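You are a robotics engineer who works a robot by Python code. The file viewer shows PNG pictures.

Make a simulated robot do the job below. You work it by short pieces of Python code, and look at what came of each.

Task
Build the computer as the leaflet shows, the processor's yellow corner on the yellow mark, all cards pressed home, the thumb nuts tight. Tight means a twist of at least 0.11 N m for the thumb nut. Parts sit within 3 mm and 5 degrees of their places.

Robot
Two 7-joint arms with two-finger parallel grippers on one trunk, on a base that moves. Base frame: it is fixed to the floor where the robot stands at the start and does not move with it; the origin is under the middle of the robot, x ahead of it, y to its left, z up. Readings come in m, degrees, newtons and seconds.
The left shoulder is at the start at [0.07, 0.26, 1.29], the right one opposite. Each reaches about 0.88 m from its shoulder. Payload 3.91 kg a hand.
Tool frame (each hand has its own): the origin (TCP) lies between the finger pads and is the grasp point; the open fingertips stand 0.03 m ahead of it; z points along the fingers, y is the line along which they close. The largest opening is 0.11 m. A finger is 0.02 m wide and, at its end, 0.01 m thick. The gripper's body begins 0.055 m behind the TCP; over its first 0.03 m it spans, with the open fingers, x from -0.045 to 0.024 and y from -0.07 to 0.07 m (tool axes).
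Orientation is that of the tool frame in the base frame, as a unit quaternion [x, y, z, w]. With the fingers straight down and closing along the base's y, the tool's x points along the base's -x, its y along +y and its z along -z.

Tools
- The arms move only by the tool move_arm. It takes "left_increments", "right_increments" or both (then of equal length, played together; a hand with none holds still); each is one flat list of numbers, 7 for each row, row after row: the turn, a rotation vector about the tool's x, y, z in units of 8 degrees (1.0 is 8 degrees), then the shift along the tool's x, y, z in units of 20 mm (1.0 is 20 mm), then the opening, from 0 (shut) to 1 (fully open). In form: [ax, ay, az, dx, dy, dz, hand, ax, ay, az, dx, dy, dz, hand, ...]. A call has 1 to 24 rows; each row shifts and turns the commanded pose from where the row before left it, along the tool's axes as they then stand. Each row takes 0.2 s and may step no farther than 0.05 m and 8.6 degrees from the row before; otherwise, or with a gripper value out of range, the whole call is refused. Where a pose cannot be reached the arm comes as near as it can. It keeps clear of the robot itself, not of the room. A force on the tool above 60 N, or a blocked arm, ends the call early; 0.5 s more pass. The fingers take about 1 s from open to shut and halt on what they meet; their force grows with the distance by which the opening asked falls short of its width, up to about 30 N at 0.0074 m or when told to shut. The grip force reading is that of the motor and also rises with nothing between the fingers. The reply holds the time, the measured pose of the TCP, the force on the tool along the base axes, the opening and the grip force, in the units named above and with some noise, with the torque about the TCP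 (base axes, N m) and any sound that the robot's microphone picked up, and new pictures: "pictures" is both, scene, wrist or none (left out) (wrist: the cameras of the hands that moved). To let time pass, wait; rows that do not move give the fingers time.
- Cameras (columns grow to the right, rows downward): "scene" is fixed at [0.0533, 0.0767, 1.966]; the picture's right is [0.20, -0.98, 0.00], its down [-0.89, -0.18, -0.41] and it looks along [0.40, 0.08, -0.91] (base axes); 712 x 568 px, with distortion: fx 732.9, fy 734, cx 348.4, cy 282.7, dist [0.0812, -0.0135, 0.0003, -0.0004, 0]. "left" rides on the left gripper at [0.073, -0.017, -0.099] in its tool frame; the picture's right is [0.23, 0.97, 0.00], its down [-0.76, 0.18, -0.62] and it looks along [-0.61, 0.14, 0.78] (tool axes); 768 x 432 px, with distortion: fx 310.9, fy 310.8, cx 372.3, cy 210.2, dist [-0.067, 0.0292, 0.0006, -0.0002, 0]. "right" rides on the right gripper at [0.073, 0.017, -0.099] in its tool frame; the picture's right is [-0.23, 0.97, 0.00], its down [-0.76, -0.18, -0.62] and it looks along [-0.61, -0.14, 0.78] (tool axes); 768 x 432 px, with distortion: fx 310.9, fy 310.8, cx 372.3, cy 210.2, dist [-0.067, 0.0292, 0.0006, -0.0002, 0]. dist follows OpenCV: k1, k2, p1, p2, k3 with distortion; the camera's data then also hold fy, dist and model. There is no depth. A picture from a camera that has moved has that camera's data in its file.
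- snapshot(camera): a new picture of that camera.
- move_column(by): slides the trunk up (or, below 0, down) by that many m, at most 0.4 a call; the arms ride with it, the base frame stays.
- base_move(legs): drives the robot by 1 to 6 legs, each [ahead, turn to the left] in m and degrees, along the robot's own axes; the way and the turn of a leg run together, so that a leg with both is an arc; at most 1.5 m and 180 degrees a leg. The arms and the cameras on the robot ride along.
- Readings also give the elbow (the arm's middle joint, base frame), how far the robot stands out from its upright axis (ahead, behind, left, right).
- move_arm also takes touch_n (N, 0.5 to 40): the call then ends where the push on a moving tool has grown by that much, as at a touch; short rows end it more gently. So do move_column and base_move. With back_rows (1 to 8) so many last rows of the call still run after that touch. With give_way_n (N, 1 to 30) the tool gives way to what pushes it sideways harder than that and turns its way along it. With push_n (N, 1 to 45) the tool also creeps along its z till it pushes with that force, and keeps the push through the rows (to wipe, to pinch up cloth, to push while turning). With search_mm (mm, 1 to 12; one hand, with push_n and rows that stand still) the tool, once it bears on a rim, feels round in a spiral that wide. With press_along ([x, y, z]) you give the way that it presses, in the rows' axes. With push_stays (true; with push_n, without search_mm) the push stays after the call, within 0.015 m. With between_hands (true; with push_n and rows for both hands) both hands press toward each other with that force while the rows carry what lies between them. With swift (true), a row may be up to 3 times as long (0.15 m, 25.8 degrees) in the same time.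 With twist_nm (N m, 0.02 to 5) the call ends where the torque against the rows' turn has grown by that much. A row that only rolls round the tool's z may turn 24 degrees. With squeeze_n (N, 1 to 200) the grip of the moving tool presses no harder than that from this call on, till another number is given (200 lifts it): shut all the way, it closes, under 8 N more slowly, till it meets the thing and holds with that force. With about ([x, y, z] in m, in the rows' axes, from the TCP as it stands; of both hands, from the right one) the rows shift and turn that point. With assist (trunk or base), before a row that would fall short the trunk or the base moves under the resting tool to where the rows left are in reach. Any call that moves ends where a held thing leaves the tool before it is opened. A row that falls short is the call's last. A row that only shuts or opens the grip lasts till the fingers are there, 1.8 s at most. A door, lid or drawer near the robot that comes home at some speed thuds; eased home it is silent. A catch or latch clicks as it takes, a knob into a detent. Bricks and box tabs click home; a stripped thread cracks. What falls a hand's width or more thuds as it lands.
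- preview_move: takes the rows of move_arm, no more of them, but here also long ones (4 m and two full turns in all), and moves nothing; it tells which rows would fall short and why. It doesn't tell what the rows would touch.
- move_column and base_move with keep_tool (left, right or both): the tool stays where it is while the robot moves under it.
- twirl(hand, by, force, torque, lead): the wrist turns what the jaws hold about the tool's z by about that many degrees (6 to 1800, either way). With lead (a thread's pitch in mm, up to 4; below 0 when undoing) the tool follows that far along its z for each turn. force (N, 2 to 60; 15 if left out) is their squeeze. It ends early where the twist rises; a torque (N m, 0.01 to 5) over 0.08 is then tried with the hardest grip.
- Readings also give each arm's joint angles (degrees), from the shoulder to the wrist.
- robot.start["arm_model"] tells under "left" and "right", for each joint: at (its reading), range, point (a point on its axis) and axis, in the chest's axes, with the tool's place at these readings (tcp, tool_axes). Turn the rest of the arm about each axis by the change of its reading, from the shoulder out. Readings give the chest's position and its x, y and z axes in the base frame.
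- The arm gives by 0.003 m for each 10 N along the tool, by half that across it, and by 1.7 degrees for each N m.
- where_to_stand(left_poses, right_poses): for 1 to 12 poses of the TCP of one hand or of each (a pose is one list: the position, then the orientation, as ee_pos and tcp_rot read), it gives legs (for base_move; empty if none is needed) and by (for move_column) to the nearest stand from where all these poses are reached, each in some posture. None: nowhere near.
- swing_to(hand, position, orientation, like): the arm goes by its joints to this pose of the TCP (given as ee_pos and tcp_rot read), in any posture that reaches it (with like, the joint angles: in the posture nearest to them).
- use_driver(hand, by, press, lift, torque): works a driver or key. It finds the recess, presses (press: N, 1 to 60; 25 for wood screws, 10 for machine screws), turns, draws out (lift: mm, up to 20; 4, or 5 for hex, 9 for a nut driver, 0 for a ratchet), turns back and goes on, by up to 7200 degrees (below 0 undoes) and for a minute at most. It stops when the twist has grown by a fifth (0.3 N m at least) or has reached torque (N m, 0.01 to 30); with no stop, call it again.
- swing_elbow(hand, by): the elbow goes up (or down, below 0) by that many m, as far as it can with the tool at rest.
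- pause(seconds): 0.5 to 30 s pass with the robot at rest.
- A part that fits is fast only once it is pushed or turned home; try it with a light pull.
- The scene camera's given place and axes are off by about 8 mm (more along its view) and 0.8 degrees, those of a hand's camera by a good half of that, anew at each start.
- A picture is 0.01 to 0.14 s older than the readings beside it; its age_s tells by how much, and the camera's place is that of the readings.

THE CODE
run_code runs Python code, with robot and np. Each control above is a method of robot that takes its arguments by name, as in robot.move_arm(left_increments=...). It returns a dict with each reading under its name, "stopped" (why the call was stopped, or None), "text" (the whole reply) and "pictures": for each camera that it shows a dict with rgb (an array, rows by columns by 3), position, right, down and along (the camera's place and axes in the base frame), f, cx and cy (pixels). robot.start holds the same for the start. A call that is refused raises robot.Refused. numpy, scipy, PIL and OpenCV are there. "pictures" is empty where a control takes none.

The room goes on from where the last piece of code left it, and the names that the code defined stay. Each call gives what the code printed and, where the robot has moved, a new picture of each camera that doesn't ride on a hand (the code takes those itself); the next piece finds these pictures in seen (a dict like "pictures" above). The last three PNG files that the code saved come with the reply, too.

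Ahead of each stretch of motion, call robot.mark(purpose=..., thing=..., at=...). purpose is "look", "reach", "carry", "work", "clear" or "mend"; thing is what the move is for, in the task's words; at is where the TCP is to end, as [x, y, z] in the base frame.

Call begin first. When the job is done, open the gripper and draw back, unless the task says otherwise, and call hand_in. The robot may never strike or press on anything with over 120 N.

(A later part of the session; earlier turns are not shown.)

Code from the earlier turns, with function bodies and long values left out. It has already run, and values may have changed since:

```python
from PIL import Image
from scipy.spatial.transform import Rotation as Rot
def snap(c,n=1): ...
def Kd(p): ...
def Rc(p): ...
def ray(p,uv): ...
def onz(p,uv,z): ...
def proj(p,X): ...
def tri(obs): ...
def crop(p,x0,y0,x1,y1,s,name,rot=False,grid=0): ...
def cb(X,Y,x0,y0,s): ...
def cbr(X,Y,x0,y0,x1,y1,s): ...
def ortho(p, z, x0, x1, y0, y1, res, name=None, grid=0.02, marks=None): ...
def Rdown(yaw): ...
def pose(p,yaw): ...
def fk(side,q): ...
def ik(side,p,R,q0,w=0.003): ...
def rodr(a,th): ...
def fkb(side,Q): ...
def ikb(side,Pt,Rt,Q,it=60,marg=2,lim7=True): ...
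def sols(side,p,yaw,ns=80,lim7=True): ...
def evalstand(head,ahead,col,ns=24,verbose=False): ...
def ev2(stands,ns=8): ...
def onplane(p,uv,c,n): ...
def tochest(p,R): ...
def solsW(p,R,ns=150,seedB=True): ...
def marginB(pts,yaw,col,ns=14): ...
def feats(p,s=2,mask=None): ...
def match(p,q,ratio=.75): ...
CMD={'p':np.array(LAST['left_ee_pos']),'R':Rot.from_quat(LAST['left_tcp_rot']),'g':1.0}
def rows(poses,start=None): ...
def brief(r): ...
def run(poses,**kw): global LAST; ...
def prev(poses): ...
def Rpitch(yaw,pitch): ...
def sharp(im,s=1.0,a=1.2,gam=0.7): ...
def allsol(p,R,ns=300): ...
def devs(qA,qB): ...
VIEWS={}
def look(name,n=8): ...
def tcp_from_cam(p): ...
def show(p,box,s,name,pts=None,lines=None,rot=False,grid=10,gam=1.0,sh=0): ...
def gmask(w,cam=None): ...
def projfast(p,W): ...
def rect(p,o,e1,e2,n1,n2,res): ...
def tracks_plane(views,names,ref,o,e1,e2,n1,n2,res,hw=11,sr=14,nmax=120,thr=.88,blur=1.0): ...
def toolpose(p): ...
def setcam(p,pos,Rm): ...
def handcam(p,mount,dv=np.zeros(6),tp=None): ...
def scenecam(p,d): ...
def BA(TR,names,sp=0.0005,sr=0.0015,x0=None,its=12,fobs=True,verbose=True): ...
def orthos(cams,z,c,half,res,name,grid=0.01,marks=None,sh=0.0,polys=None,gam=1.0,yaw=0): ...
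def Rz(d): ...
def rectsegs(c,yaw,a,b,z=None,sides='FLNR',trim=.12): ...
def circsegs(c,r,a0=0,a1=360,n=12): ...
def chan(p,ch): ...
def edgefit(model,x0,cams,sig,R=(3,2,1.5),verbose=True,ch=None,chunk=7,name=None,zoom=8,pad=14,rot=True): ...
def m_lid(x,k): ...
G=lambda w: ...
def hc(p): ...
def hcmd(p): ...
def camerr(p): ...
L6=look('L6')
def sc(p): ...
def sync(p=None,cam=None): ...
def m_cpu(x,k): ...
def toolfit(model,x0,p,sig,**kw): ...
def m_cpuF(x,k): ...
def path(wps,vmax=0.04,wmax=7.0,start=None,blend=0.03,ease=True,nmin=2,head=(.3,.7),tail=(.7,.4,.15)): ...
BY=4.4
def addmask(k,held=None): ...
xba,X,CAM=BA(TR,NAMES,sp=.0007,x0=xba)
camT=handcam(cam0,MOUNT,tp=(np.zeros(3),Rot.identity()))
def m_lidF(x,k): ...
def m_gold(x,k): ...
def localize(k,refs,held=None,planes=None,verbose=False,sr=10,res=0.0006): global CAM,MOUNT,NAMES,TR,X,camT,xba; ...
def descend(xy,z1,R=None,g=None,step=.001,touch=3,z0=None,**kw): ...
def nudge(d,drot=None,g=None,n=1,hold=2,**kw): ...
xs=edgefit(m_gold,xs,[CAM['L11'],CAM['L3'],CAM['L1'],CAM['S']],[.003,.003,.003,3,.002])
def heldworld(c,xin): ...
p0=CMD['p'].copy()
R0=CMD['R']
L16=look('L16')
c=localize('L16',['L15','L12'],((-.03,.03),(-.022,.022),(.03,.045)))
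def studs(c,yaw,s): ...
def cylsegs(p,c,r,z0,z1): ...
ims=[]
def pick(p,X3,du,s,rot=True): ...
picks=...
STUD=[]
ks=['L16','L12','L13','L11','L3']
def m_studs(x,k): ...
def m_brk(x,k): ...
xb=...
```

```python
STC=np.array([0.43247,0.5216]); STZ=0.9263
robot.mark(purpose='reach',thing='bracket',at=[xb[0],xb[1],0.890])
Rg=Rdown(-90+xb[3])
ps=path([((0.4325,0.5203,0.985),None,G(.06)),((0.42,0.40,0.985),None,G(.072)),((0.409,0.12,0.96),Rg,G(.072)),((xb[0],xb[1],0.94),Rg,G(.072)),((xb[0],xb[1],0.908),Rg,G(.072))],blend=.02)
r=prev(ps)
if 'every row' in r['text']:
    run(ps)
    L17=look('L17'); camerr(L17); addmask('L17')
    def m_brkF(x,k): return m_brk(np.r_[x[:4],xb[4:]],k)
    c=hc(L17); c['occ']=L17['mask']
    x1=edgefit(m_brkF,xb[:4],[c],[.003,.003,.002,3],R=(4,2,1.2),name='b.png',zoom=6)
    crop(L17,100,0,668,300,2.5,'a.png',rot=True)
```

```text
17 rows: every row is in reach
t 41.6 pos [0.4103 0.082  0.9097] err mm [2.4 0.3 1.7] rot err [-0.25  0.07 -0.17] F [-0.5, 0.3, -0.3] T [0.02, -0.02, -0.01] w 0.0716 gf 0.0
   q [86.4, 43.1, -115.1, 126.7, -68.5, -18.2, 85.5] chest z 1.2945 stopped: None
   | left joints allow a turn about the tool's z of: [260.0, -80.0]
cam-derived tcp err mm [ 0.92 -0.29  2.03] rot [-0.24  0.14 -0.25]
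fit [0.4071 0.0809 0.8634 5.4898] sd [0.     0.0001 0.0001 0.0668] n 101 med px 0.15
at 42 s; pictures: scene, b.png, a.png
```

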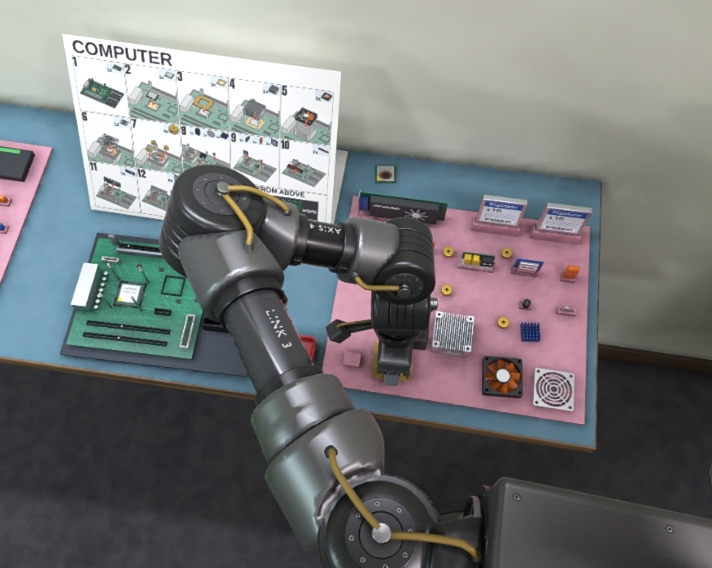

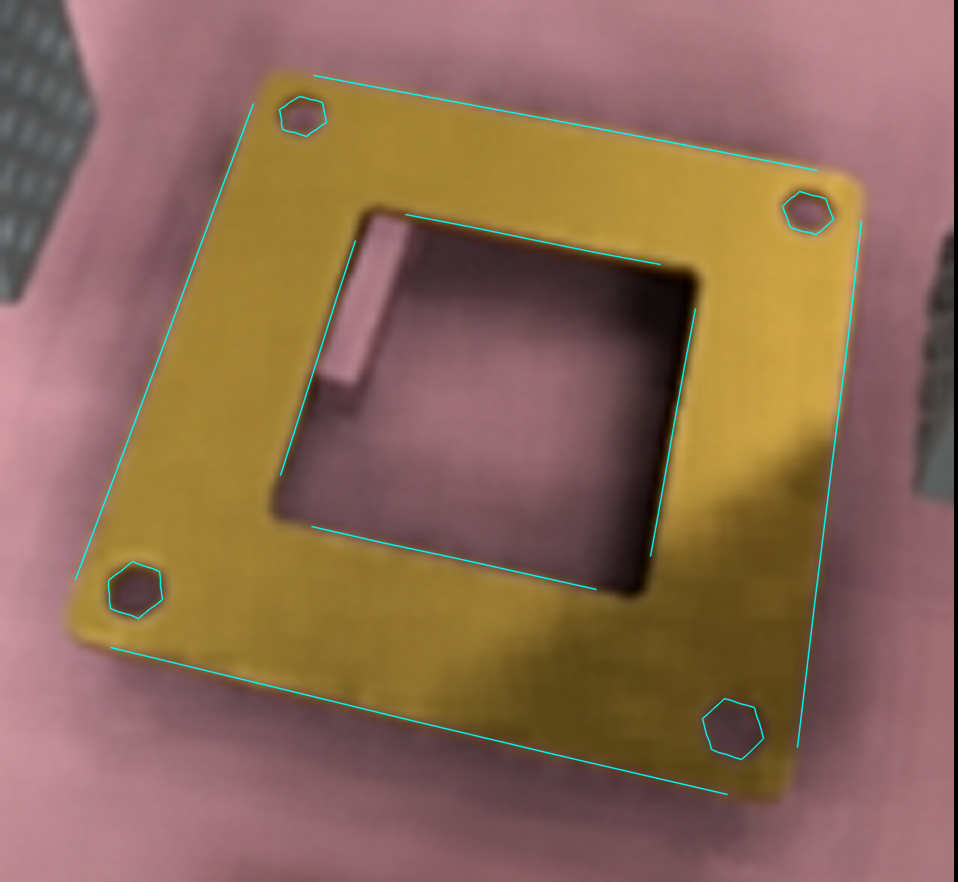

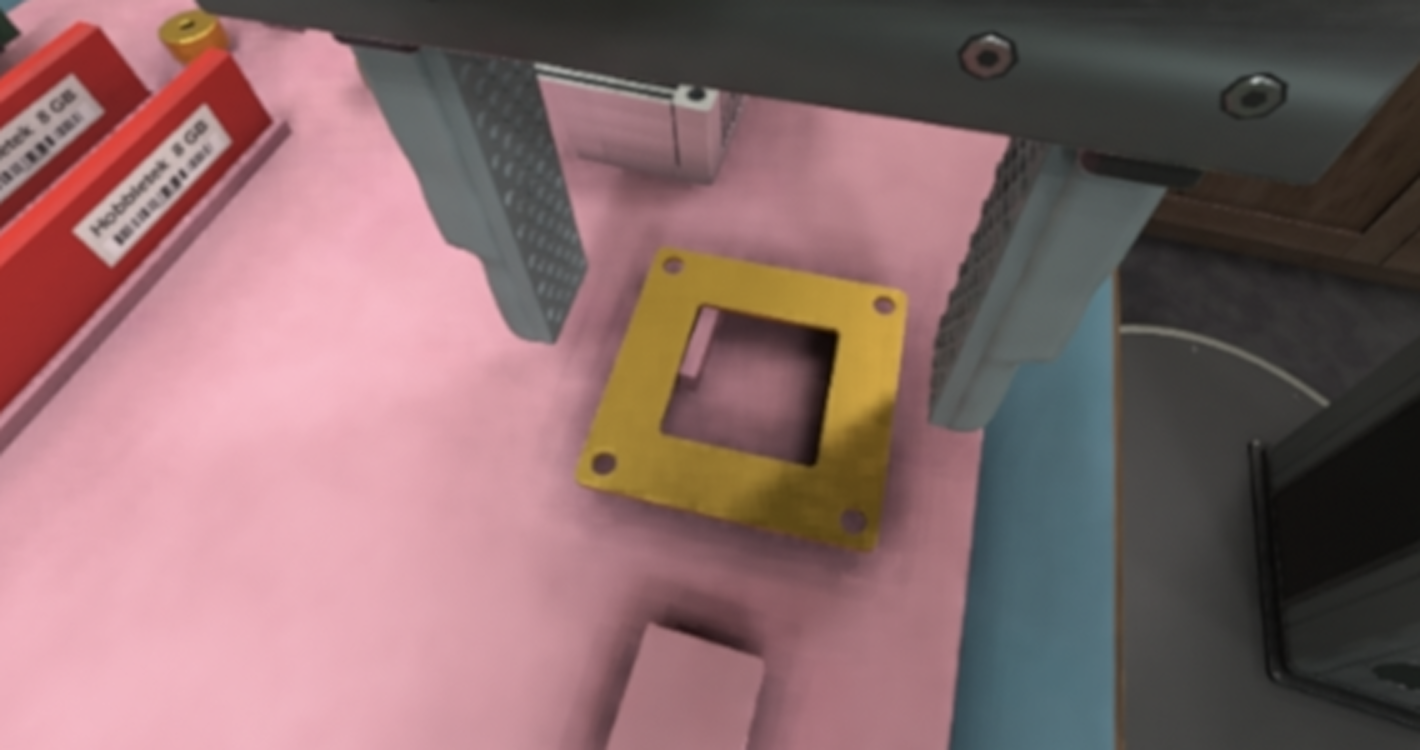

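```python
def tilt(segs,c,tx,ty):
    R=Rot.from_rotvec([tx,ty,0],degrees=True); c=np.array(c)
    return [(c+R.apply(s[0]-c),c+R.apply(s[1]-c))+tuple(s[2:]) for s in segs]
def m_brkT(x,k): return tilt(m_brk(np.r_[x[:4],xb[4:]],k),x[:3],x[4],x[5])
x1=edgefit(m_brkT,np.r_[xb[:4],0,0],[c],[.003,.003,.002,3,5,5],R=(3,2,1.2))
x2=edgefit(m_brkT,np.r_[xb[:4],0,0],[CAM['L4'],CAM['L7'],CAM['S']],[.003,.003,.002,3,5,5],R=(2,1.5,1.2))
c6=hc(L6); x3=edgefit(m_brkT,x2,[c6],[.003,.003,.002,3,5,5],R=(3,2,1.2))
show(L17,(310,75,445,205),9,'a.png',rot=True,sh=1.5,gam=.7);
```

```text
fit [ 0.4071  0.0808  0.8632  5.3952 -0.4251  0.2636] sd [0.     0.0001 0.0001 0.0814 0.1459 0.2551] n 101 med px 0.15
fit [ 0.4079  0.0817  0.8633  5.7483 -0.0846 -0.152 ] sd [0.     0.0001 0.0001 0.1278 0.1803 0.2594] n 135 med px 0.09
fit [ 0.4086  0.0818  0.8644  5.6888 -0.0723 -0.0319] sd [0.0001 0.0001 0.0002 0.056  0.13   0.0975] n 109 med px 0.12
at 42 s; pictures: a.png
```

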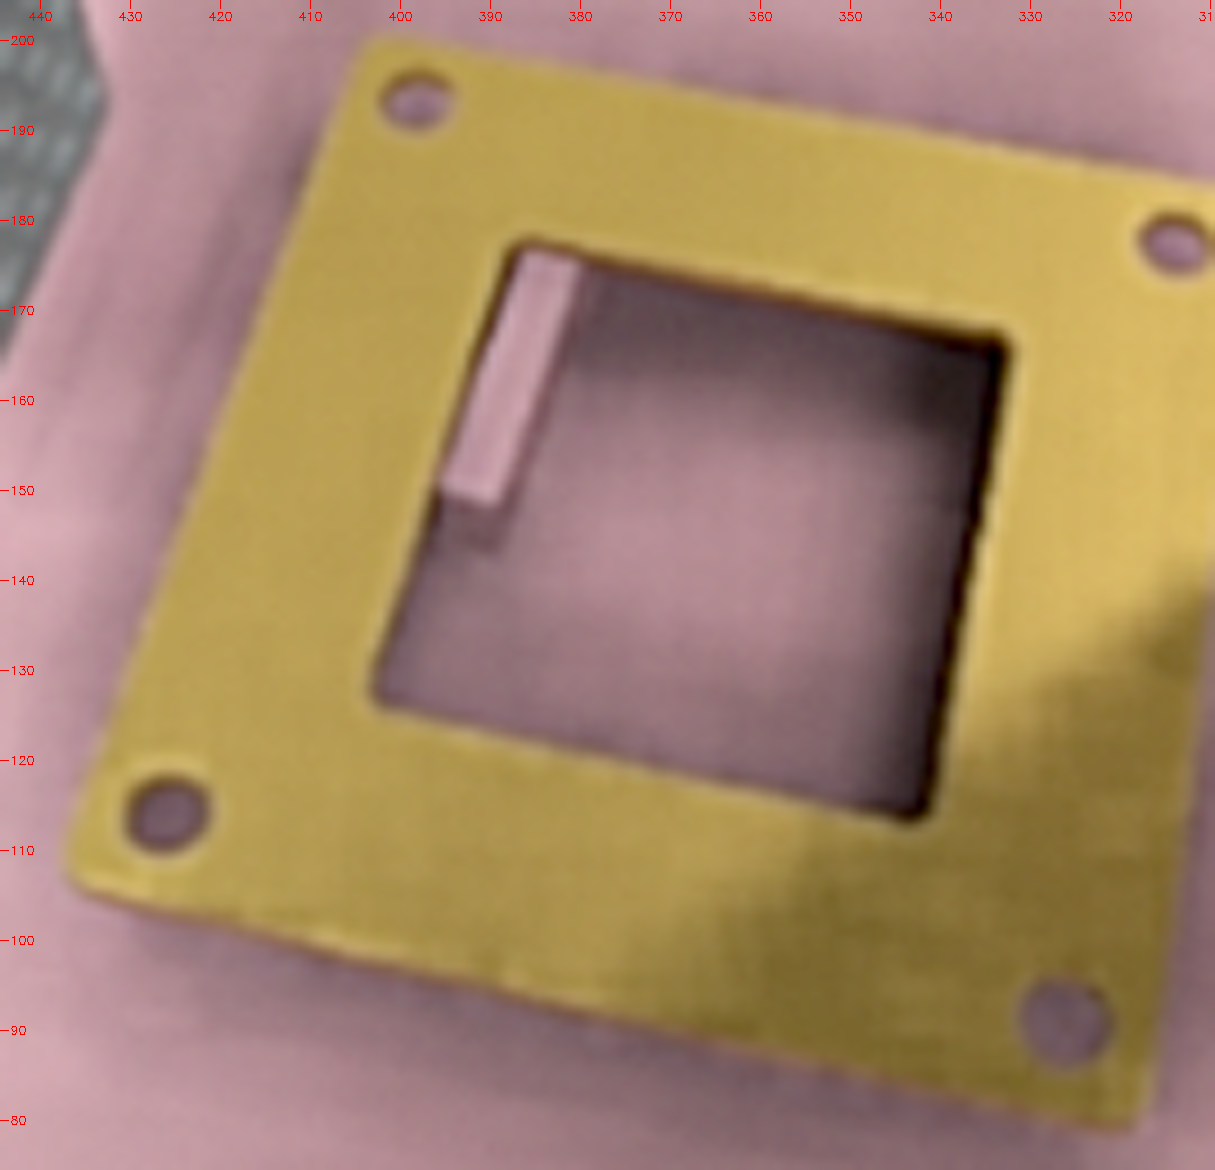

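```python
F0=Rdown(-90)
def toolcam(p):
    c=dict(camT); c['rgb']=p['rgb']; c['cam']='left'
    c=setcam(c,F0.apply(c['position']),F0.as_matrix()@Rc(c))
    if 'mask' in p: c['occ']=p['mask']
    return c
def toolfit(model,x0,p,sig,**kw): return edgefit(model,x0,[toolcam(p)],sig,**kw)
def relgoal(xin,want,dyaw=True):
    """pose for the tool so that the thing, now at xin in the upright tool frame, comes to want"""
    Rw=CMD['R']*F0.inv(); yaw=(xin[3]-(want[3] if len(want)>3 else 0)) if dyaw else 0
    Rn=Rz(yaw)*Rw; return CMD['p']+Rw.apply(xin[:3])-Rn.apply(want[:3]),Rn*F0
def level(R):
    y=(R*F0.inv()).as_euler('ZYX',degrees=True)[0]; return Rdown(-90+y)
xin=toolfit(m_brkF,[-.0017,-.0005,-.0465,0],L17,[.003,.003,.002,3],R=(3,2,1.2))
pg,Rg=relgoal(xin,[0,0,-.027]); Rg=level(Rg); print(pg)
ps=path([(pg,Rg,G(.068))],vmax=.008); ps+=[(pg,Rg,G(.066)),(pg,Rg,0),(pg,Rg,0),(pg,Rg,0)]
run(ps,squeeze_n=20)
L18=look('L18'); addmask('L18')
xin=toolfit(m_brkT,[0,0,-.027,0,0,0],L18,[.003,.003,.002,3,3,3],R=(3,2,1.2),name='a.png',zoom=6)
```

```text
fit [-0.0016 -0.0002 -0.0468 -0.0306] sd [0.     0.0001 0.0001 0.0644] n 101 med px 0.14
[0.4063 0.0813 0.8882]
t 44.7 pos [0.4077 0.0805 0.8887] err mm [ 1.4 -0.8  0.5] rot err [-0.25  0.07 -0.14] F [0.2, -0.1, -0.4] T [0.0, -0.01, 0.02] w 0.0592 gf 17.2
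   q [83.5, 42.6, -115.4, 124.5, -67.1, -20.3, 83.6] chest z 1.2945 stopped: None
   | left joints allow a turn about the tool's z of: [250.0, -90.0]
fit [ 0.0001  0.0013 -0.0266 -0.2066 -0.1069  0.4465] sd [0.     0.0001 0.0002 0.0947 0.1489 0.2272] n 86 med px 0.20
at 45 s; pictures: scene, a.png
```

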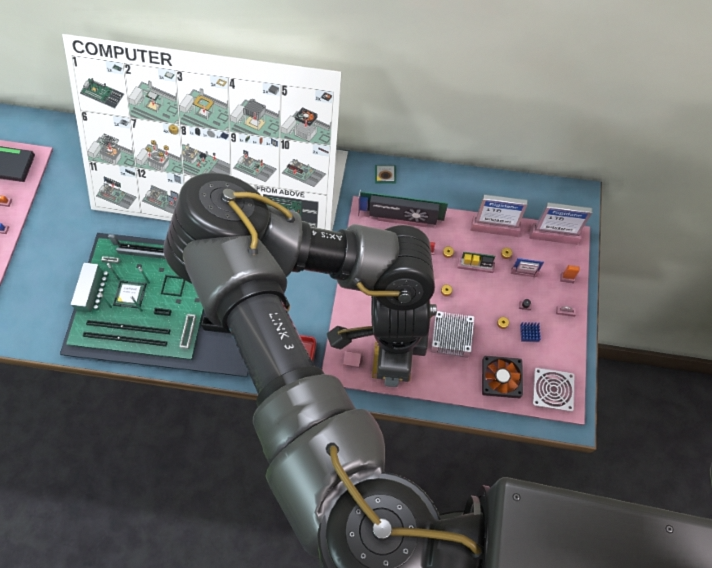

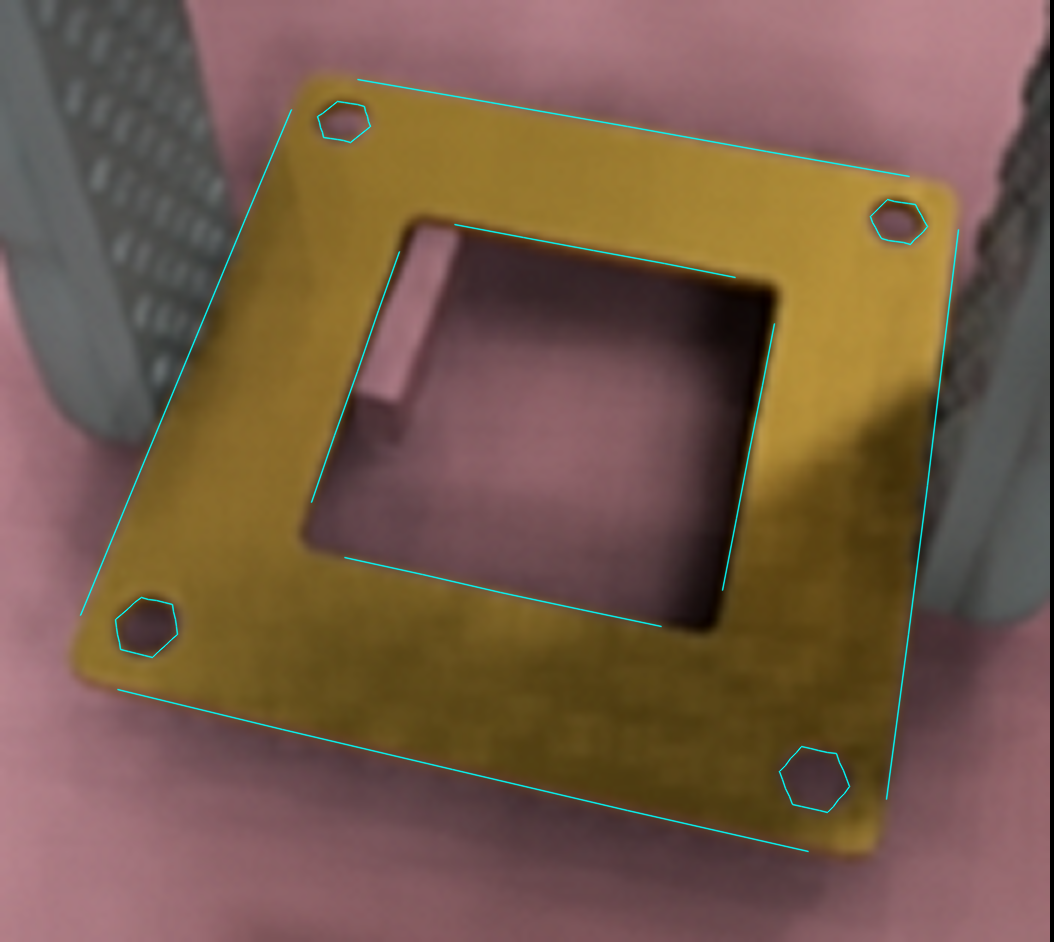

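```python
def placegoal(center,yaw,xin,z):
    Rw=Rz(yaw-xin[3]); o=Rw.apply([xin[0],xin[1],0]); return np.array([center[0]-o[0],center[1]-o[1],z]),Rw*F0
ERRB=np.array([0.0004,-0.0006,-0.0007])
tp,Rp=placegoal(STC,BY+.15,xin,0.9585); tp=tp-ERRB
p0=CMD['p'].copy()
ps=path([(p0+[0,0,.045],None,0),((0.415,0.2,0.975),None,0),((tp[0],tp[1]-.03,0.985),Rp,0),(tp+[0,0,.022],Rp,0)],blend=.025,tail=(.6,.3))
ps+=path([(tp,Rp,0)],vmax=.008,start=dict(p=ps[-1][0],R=Rp,g=0),head=(1,),tail=(.6,.25))
r=prev(ps)
if 'every row' in r['text']:
    robot.mark(purpose='carry',thing='bracket',at=[tp[0],tp[1],0.9])
    run(ps)
    L19=look('L19'); addmask('L19'); xin=toolfit(m_brkT,xin,L19,[.003,.003,.002,3,3,3],R=(2,1.5,1.2))
    c=localize('L19',['L11','L12','L16'],((-.033,.033),(-.033,.033),(.024,.03)))
    pw,yw=heldworld(c,xin); print(pw,yw,'off mm',(pw[:2]-STC)*1000)
    show(L19,(285,60,460,225),7,'a.png',rot=True,sh=1.5,gam=.7);
```

```text
19 rows: every row is in reach
t 48.9 pos [0.4334 0.5209 0.9586] err mm [ 1.3  0.  -0.6] rot err [-0.24 -0.09  0.03] F [-0.1, -0.8, -0.4] T [-0.01, 0.0, -0.05] w 0.0592 gf 17.0
   q [93.8, 73.6, -116.2, 60.3, -70.6, 12.2, -7.2] chest z 1.2985 stopped: None
   | left joints allow a turn about the tool's z of: [170.0, -180.0]
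fit [ 0.      0.0015 -0.0263 -0.0266 -0.2473  0.0618] sd [0.     0.0001 0.0002 0.0952 0.1543 0.2135] n 88 med px 0.18
L19 38 tracks; tcp [0.4329 0.5212 0.9594] err to cmd [0.82 0.35 0.16] [-0.2  -0.11  0.09] mount [ 3.21 -0.06 -4.17]
[0.4329 0.5226 0.9331] 4.82246470188405 off mm [0.3909 1.0252]
at 49 s; pictures: scene, a.png
```

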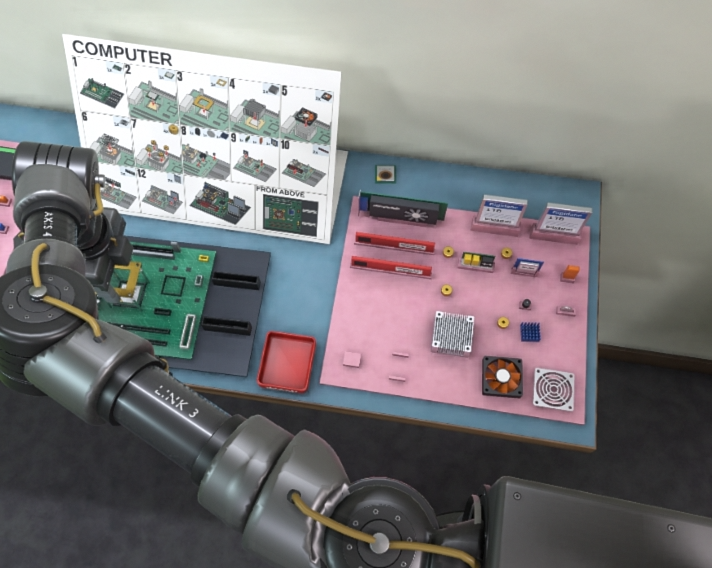

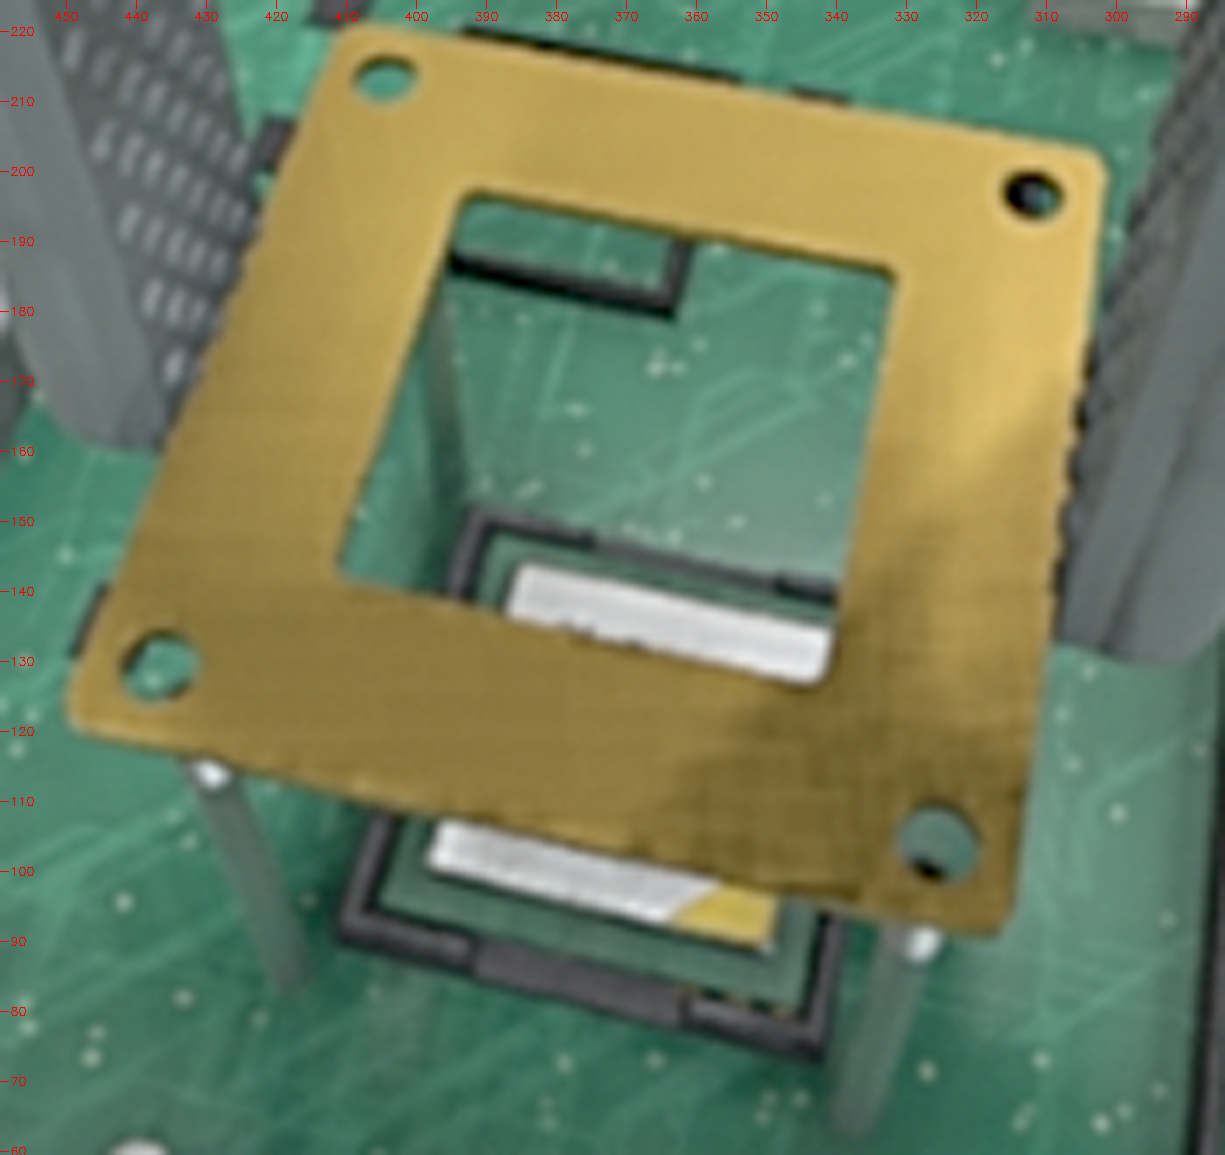

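```python
d=STC-pw[:2]; Rp=Rz(BY-yw)*CMD['R']; p0=CMD['p'].copy(); xy=p0[:2]+d*[1,.85]
ps=[(np.r_[xy,p0[2]-dz],Rp,0) for dz in (.001,.0025,.004,.005,.0058,.0063,.0063)]
run(ps,touch_n=3)
L20=look('L20'); addmask('L20'); xin=toolfit(m_brkT,xin,L20,[.003,.003,.002,3,3,3],R=(2,1.5,1.2))
c=localize('L20',['L19','L12','L16'],((-.033,.033),(-.033,.033),(.024,.03)))
pw,yw=heldworld(c,xin); print(pw,yw,'off mm',(pw[:2]-STC)*1000)
show(L20,(285,80,460,225),8,'a.png',rot=True,sh=1.5,gam=.7);
```

```text
t 50.5 pos [0.4334 0.5184 0.9534] err mm [ 1.7 -1.6  0.5] rot err [-0.4  -0.1   0.12] F [-0.9, 0.3, -0.3] T [-0.01, 0.01, 0.0] w 0.0592 gf 16.7
   q [92.7, 73.5, -116.1, 60.7, -69.6, 12.3, -7.2] chest z 1.2985 stopped: None
   | left joints allow a turn about the tool's z of: [170.0, -180.0]
fit [ 0.0001  0.0012 -0.0268 -0.1036 -0.8056 -0.2538] sd [0.     0.0001 0.0002 0.0975 0.1487 0.2359] n 87 med px 0.20
L20 37 tracks; tcp [0.4328 0.5198 0.9529] err to cmd [ 1.12 -0.2  -0.01] [-0.19 -0.06  0.03] mount [ 3.23 -0.02 -4.11]
[0.4328 0.521  0.9261] 4.263640461515942 off mm [ 0.3594 -0.644 ]
at 51 s; pictures: scene, a.png
```

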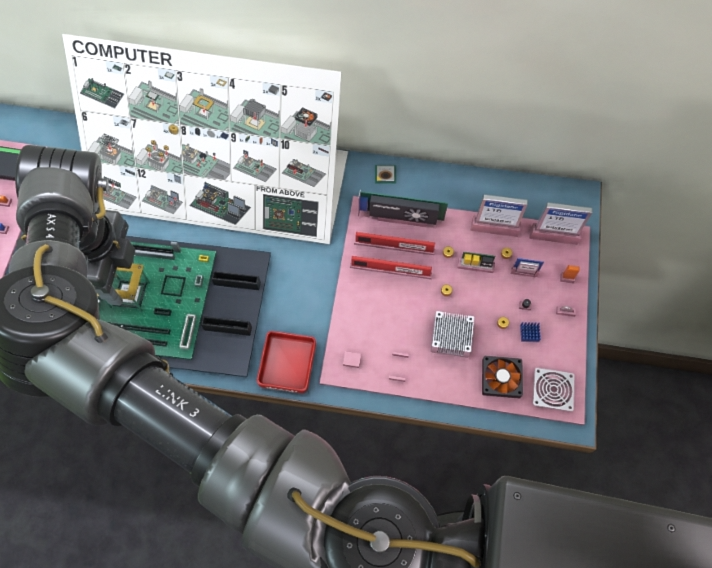

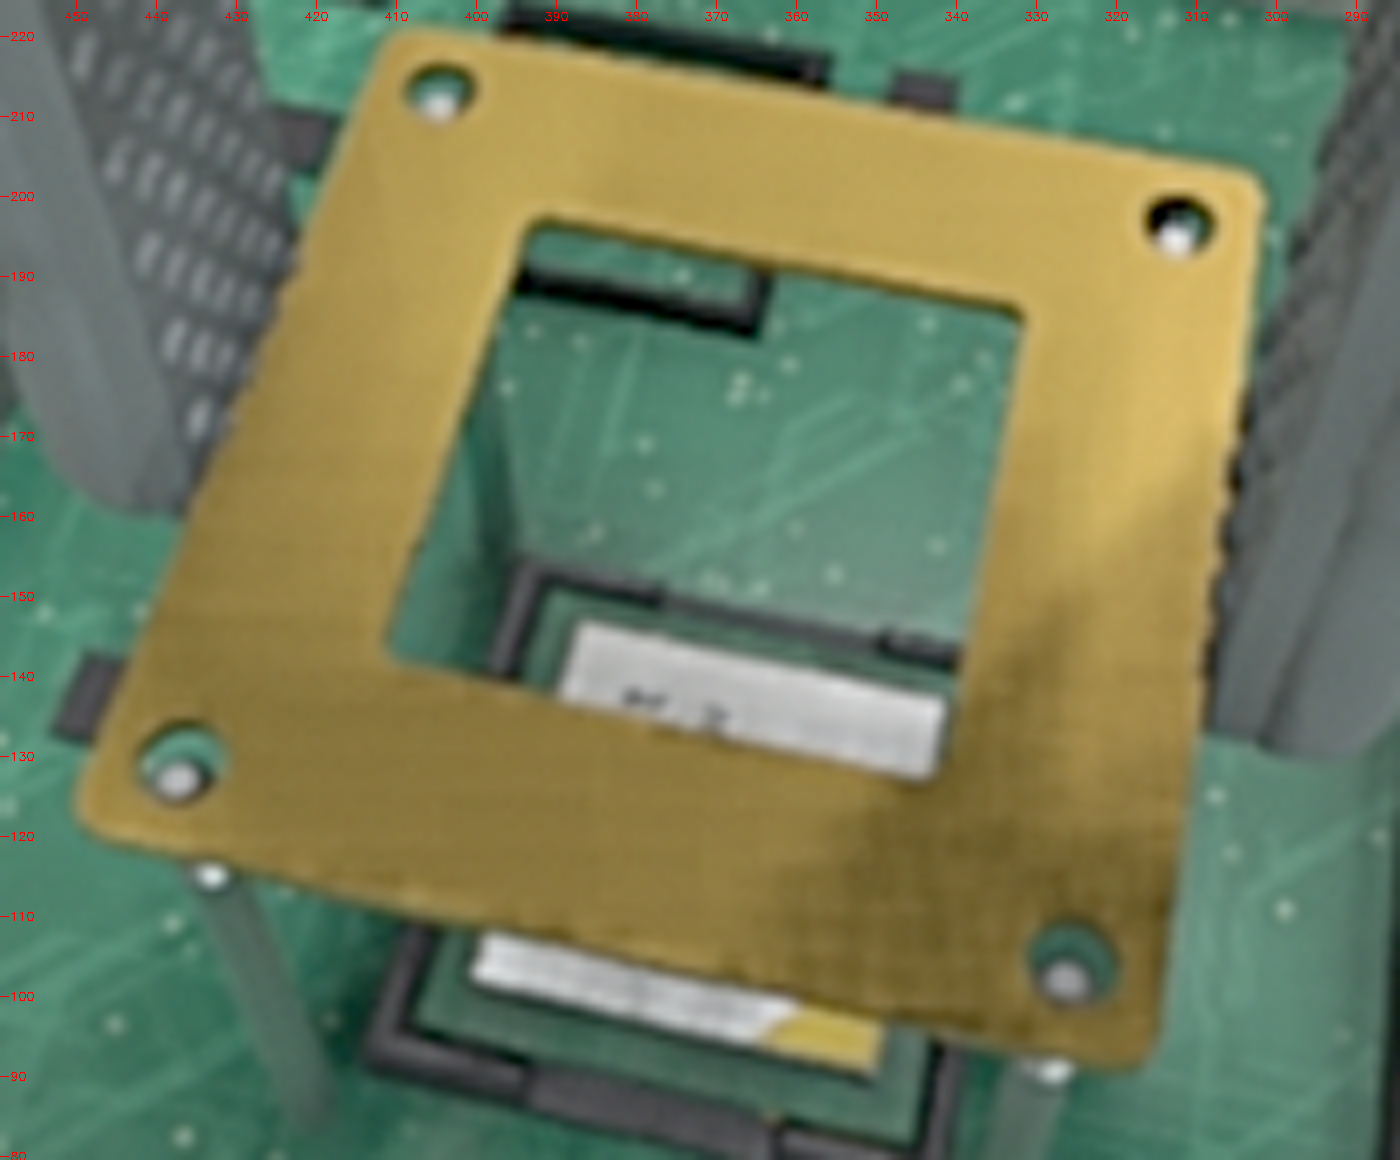

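```python
robot.mark(purpose='carry',thing='bracket',at=[0.4325,0.5203,0.9])
p0=CMD['p'].copy(); xy=p0[:2]+[-0.0001,0.0006]; Rp=CMD['R']
zs=list(p0[2]-np.cumsum([.0005,.001,.0015,.002,.003,.004,.005,.005,.005,.005,.005,.004,.003,.002,.0015]))
zs+=list(np.arange(zs[-1]-.001,0.8975,-.001))
r=run([(np.r_[xy,z],Rp,0) for z in zs],touch_n=5)
if r['stopped']: CMD['p'][2]=r['left_ee_pos'][2]
L21=look('L21'); addmask('L21'); xin=toolfit(m_brkT,xin,L21,[.003,.003,.002,3,3,3],R=(2,1.5,1.2))
c=localize('L21',['L15','L12','L16'],((-.033,.033),(-.033,.033),(.024,.03)))
pw,yw=heldworld(c,xin); print(pw,yw,'off mm',(pw[:2]-STC)*1000)
show(L21,(285,80,460,235),8,'a.png',rot=True,sh=1.5,gam=.7);
```

```text
t 52.5 pos [0.431  0.5218 0.944 ] err mm [-0.6  1.2 45.6] rot err [-0.4  -0.1   0.12] F [-0.1, 0.6, 0.2] T [0.02, -0.04, -0.05] w 0.0592 gf 16.5
   q [90.7, 73.0, -115.9, 59.7, -67.9, 13.0, -7.2] chest z 1.2984 stopped: stopped in row 8 (left hand): the force on the tool changed by as much as was asked; the commanded pose now lies on the row's line, as far along as the tool got
   | left joints allow a turn about the tool's z of: [170.0, -190.0]
   | stopped in row 8 (left hand): the force on the tool changed by as much as was asked; the commanded pose now lies on the row's line, as far along as the tool got
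fit [ 0.0001  0.0015 -0.0261 -0.4738  0.0633  0.3113] sd [0.     0.0001 0.0002 0.1105 0.1584 0.2666] n 84 med px 0.27
L21 30 tracks; tcp [0.4321 0.5211 0.9435] err to cmd [ 0.54  0.45 -0.5 ] [-0.16 -0.11 -0.01] mount [ 3.22 -0.04 -4.2 ]
[0.4322 0.5225 0.9173] 3.8461894061830004 off mm [-0.2615  0.8898]
at 53 s; pictures: scene, a.png
```

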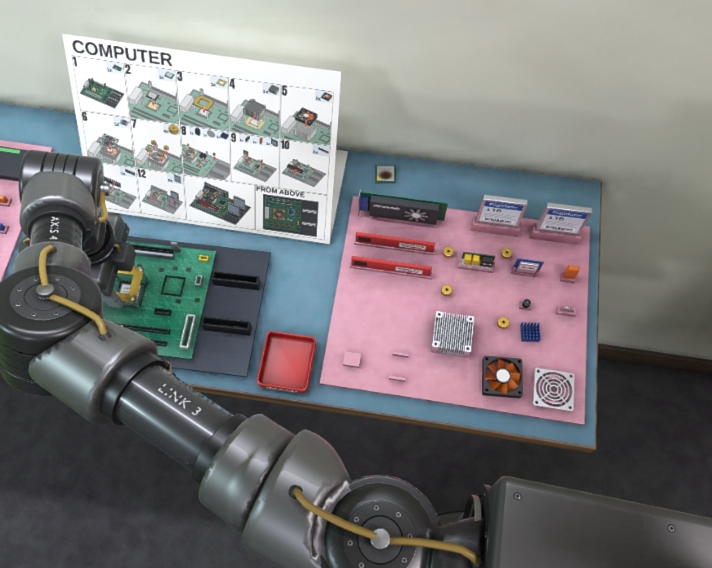

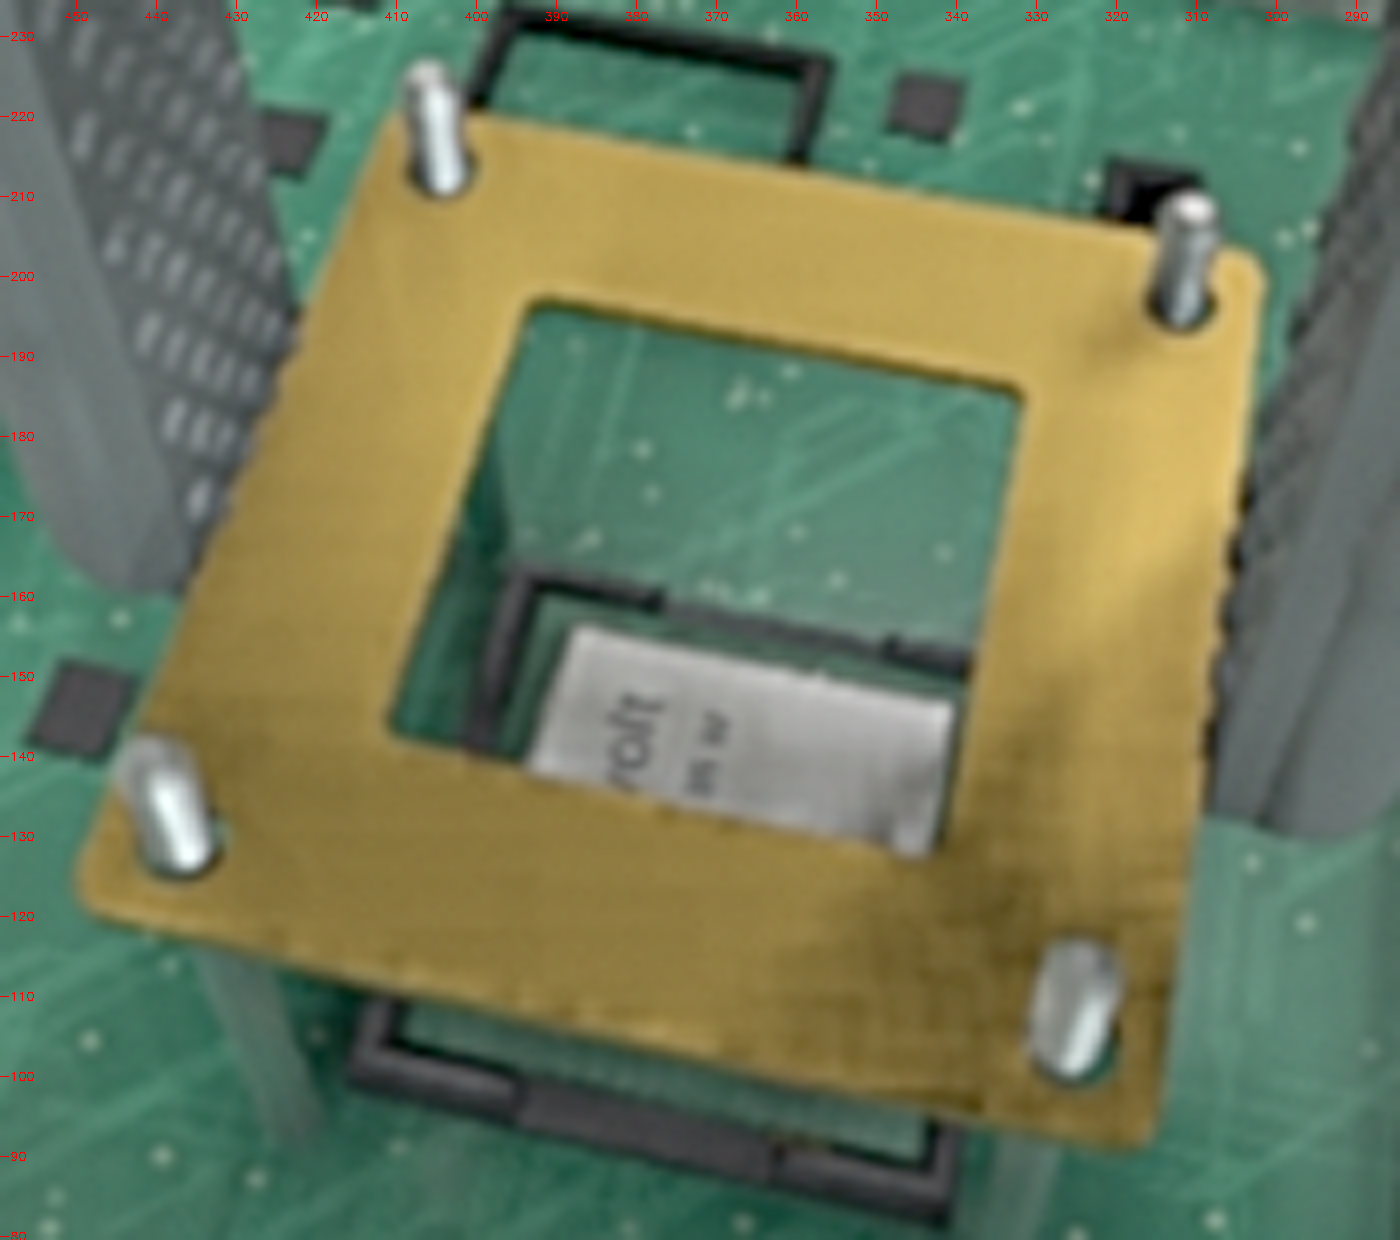

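```python
p0=CMD['p'].copy(); xy=p0[:2]+[0,-0.0002]
zs=list(p0[2]-np.cumsum([.001,.002]+[.003]*11+[.002,.0015]))
zs+=list(np.arange(zs[-1]-.001,0.8965,-.001)); print(len(zs))
r=run([(np.r_[xy,z],Rp,0) for z in zs],touch_n=8)
if r['stopped']: CMD['p'][2]=r['left_ee_pos'][2]
L22=look('L22'); addmask('L22'); xin=toolfit(m_brkT,xin,L22,[.003,.003,.002,3,3,3],R=(2,1.5,1.2))
c=localize('L22',['L15','L12','L16'],((-.033,.033),(-.033,.033),(.024,.03)))
pw,yw=heldworld(c,xin); print(pw,yw,'off mm',(pw[:2]-STC)*1000)
show(L22,(265,80,480,265),6,'a.png',rot=True,sh=1.5,gam=.7);
```

```text
23
t 57.7 pos [0.433  0.5201 0.8995] err mm [ 1.4 -0.3  3. ] rot err [-0.24 -0.09  0.12] F [-0.4, -0.6, 0.4] T [0.02, 0.02, -0.01] w 0.0592 gf 17.2
   q [82.7, 70.6, -115.5, 56.8, -60.8, 15.3, -5.6] chest z 1.2984 stopped: stopped in row 23 (left hand): the force on the tool changed by as much as was asked; the commanded pose now lies on the row's line, as far along as the tool got
   | left joints allow a turn about the tool's z of: [170.0, -190.0]
   | stopped in row 23 (left hand): the force on the tool changed by as much as was asked; the commanded pose now lies on the row's line, as far along as the tool got
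fit [-0.0001  0.0015 -0.0259  0.1853  0.3921 -0.2046] sd [0.     0.0001 0.0002 0.1039 0.1563 0.2312] n 84 med px 0.18
L22 32 tracks; tcp [0.4324 0.5205 0.9   ] err to cmd [0.83 0.05 0.54] [-0.26 -0.07 -0.06] mount [ 3.2  -0.04 -4.15]
[0.4323 0.5218 0.8742] 4.454912386399568 off mm [-0.1651  0.2032]
at 58 s; pictures: scene, a.png
```

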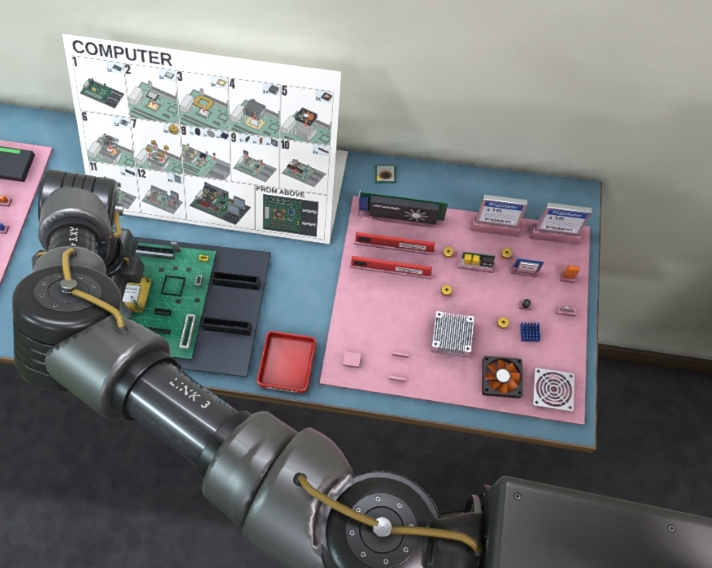

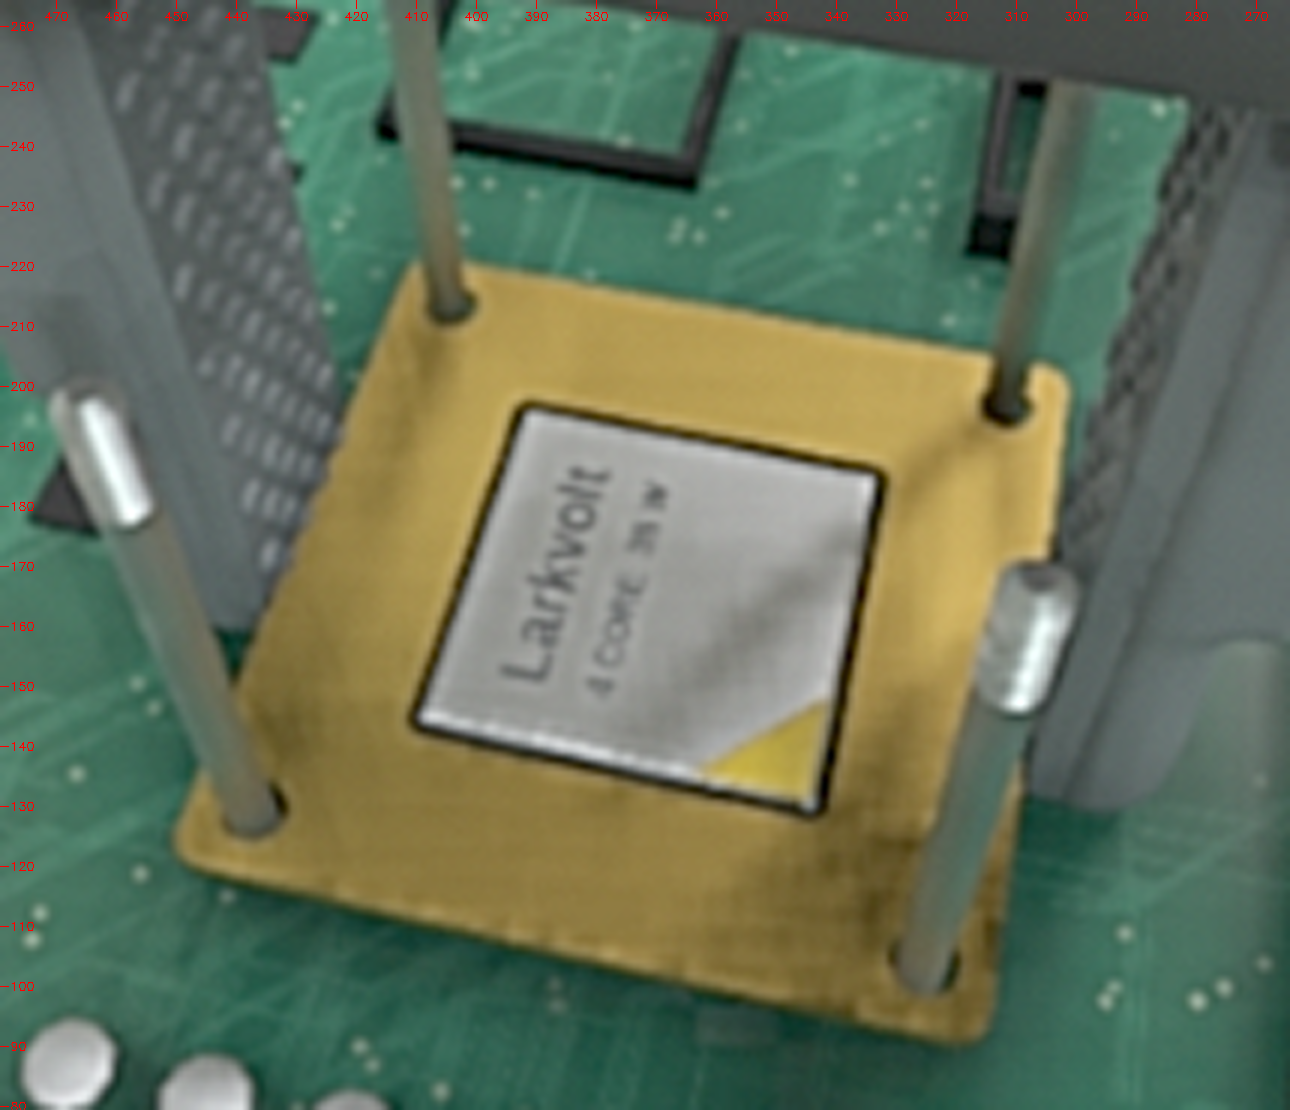

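```python
orthos([CAM['L4'],CAM['S']],0.884,(0.467,-0.002),0.045,0.00013,'b.png',sh=1)
def m_holes(x,k,r=.0023):
    o=[]
    for h in studs(x[:2],x[3],.05): o+=circsegs(np.r_[h,x[2]],r,n=6)
    return o
```

```text
at 58 s; pictures: b.png
```

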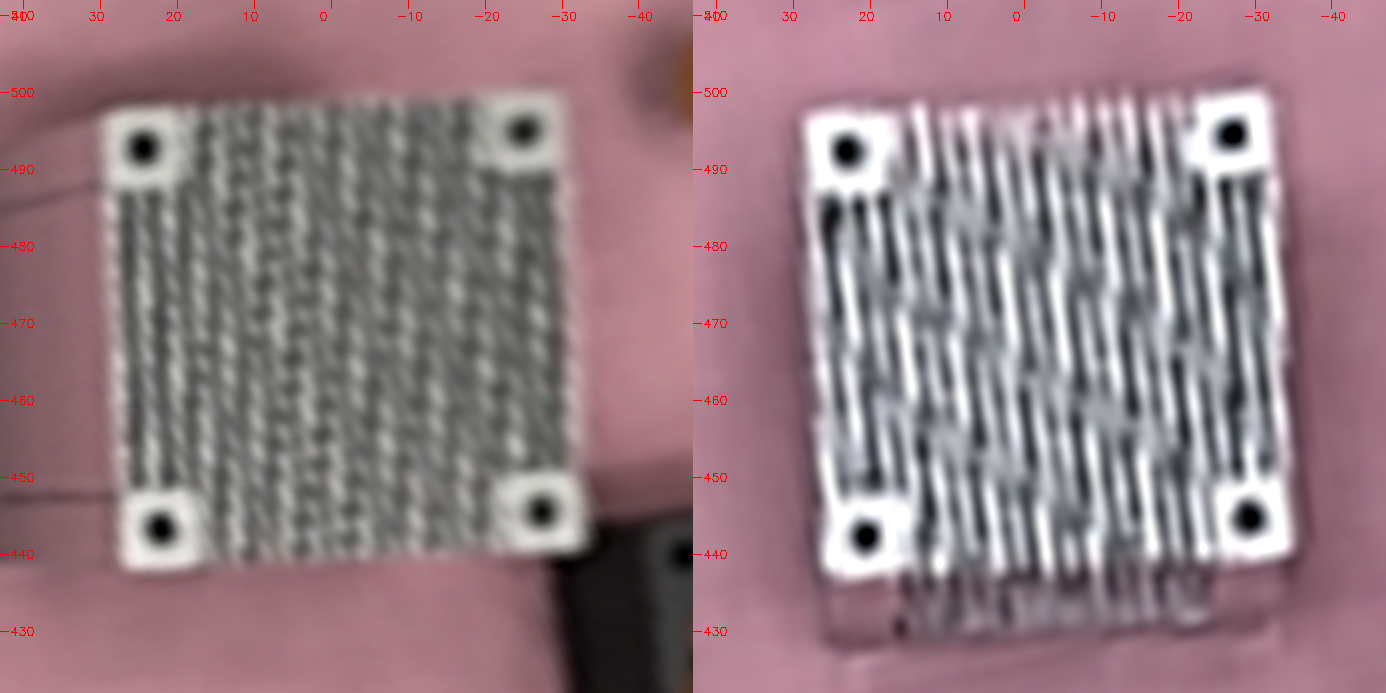

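```python
xh=edgefit(lambda x,k:m_holes(x,k,.0021),[.4692,-.003,.882,2.7],[CAM['L4'],CAM['S']],[.003,.003,.003,3],R=(2,1.5,1.2))
def release(w,up,g2=None,n=2):
    p0=CMD['p'].copy(); R0=CMD['R']; ps=[(p0,R0,G(w))]*n
    return ps,dict(p=p0,R=R0,g=G(w))
robot.mark(purpose='clear',thing='bracket',at=[CMD['p'][0],CMD['p'][1],0.975])
ps,st=release(.067,0)
p0=CMD['p'].copy()
run(ps+path([(np.r_[p0[:2],.965],None,G(.07))],start=st,vmax=.03,tail=()))
robot.mark(purpose='reach',thing='heat sink',at=[xh[0],xh[1],0.9])
Rg=Rdown(-90+xh[3]); ERRM=np.array([.0015,0,.0012]); tp=np.array([xh[0],xh[1],.928])-ERRM
ps=path([((p0[0],p0[1]-.015,.985),None,G(.072)),((0.45,0.25,0.985),None,G(.074)),(tp+[0,.03,.04],Rg,G(.074)),(tp,Rg,G(.074))],blend=.02,head=(.7,))
r=prev(ps)
if 'every row' in r['text']:
    run(ps)
    L23=look('L23'); camerr(L23); addmask('L23')
    crop(L23,100,0,668,300,2.5,'a.png',rot=True)
```

```text
fit [ 0.4693 -0.0034  0.8818  2.6077] sd [0.0001 0.0003 0.0004 0.233 ] n 48 med px 0.07
t 59.8 pos [0.4328 0.5198 0.9648] err mm [ 1.2 -0.6 -0.2] rot err [-0.16 -0.17  0.12] F [-1.1, 0.0, 0.4] T [-0.01, -0.01, 0.0] w 0.0702 gf 0.1
   q [93.0, 74.2, -113.2, 60.9, -72.3, 10.7, -8.1] chest z 1.2985 stopped: None
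   | left joints allow a turn about the tool's z of: [170.0, -180.0]
16 rows: every row is in reach
t 63.6 pos [ 0.4702 -0.0047  0.9297] err mm [ 2.4 -1.3  2.9] rot err [-0.24 -0.09  0.15] F [0.0, 0.5, -0.2] T [0.0, 0.04, -0.07] w 0.0743 gf 0.2
   q [91.9, 27.1, -114.3, 116.5, -67.9, -8.8, 89.3] chest z 1.2872 stopped: None
   | left joints allow a turn about the tool's z of: [260.0, -80.0]
cam-derived tcp err mm [ 1.49 -0.64  2.67] rot [-0.1  -0.14  0.08]
at 64 s; pictures: scene, a.png
```

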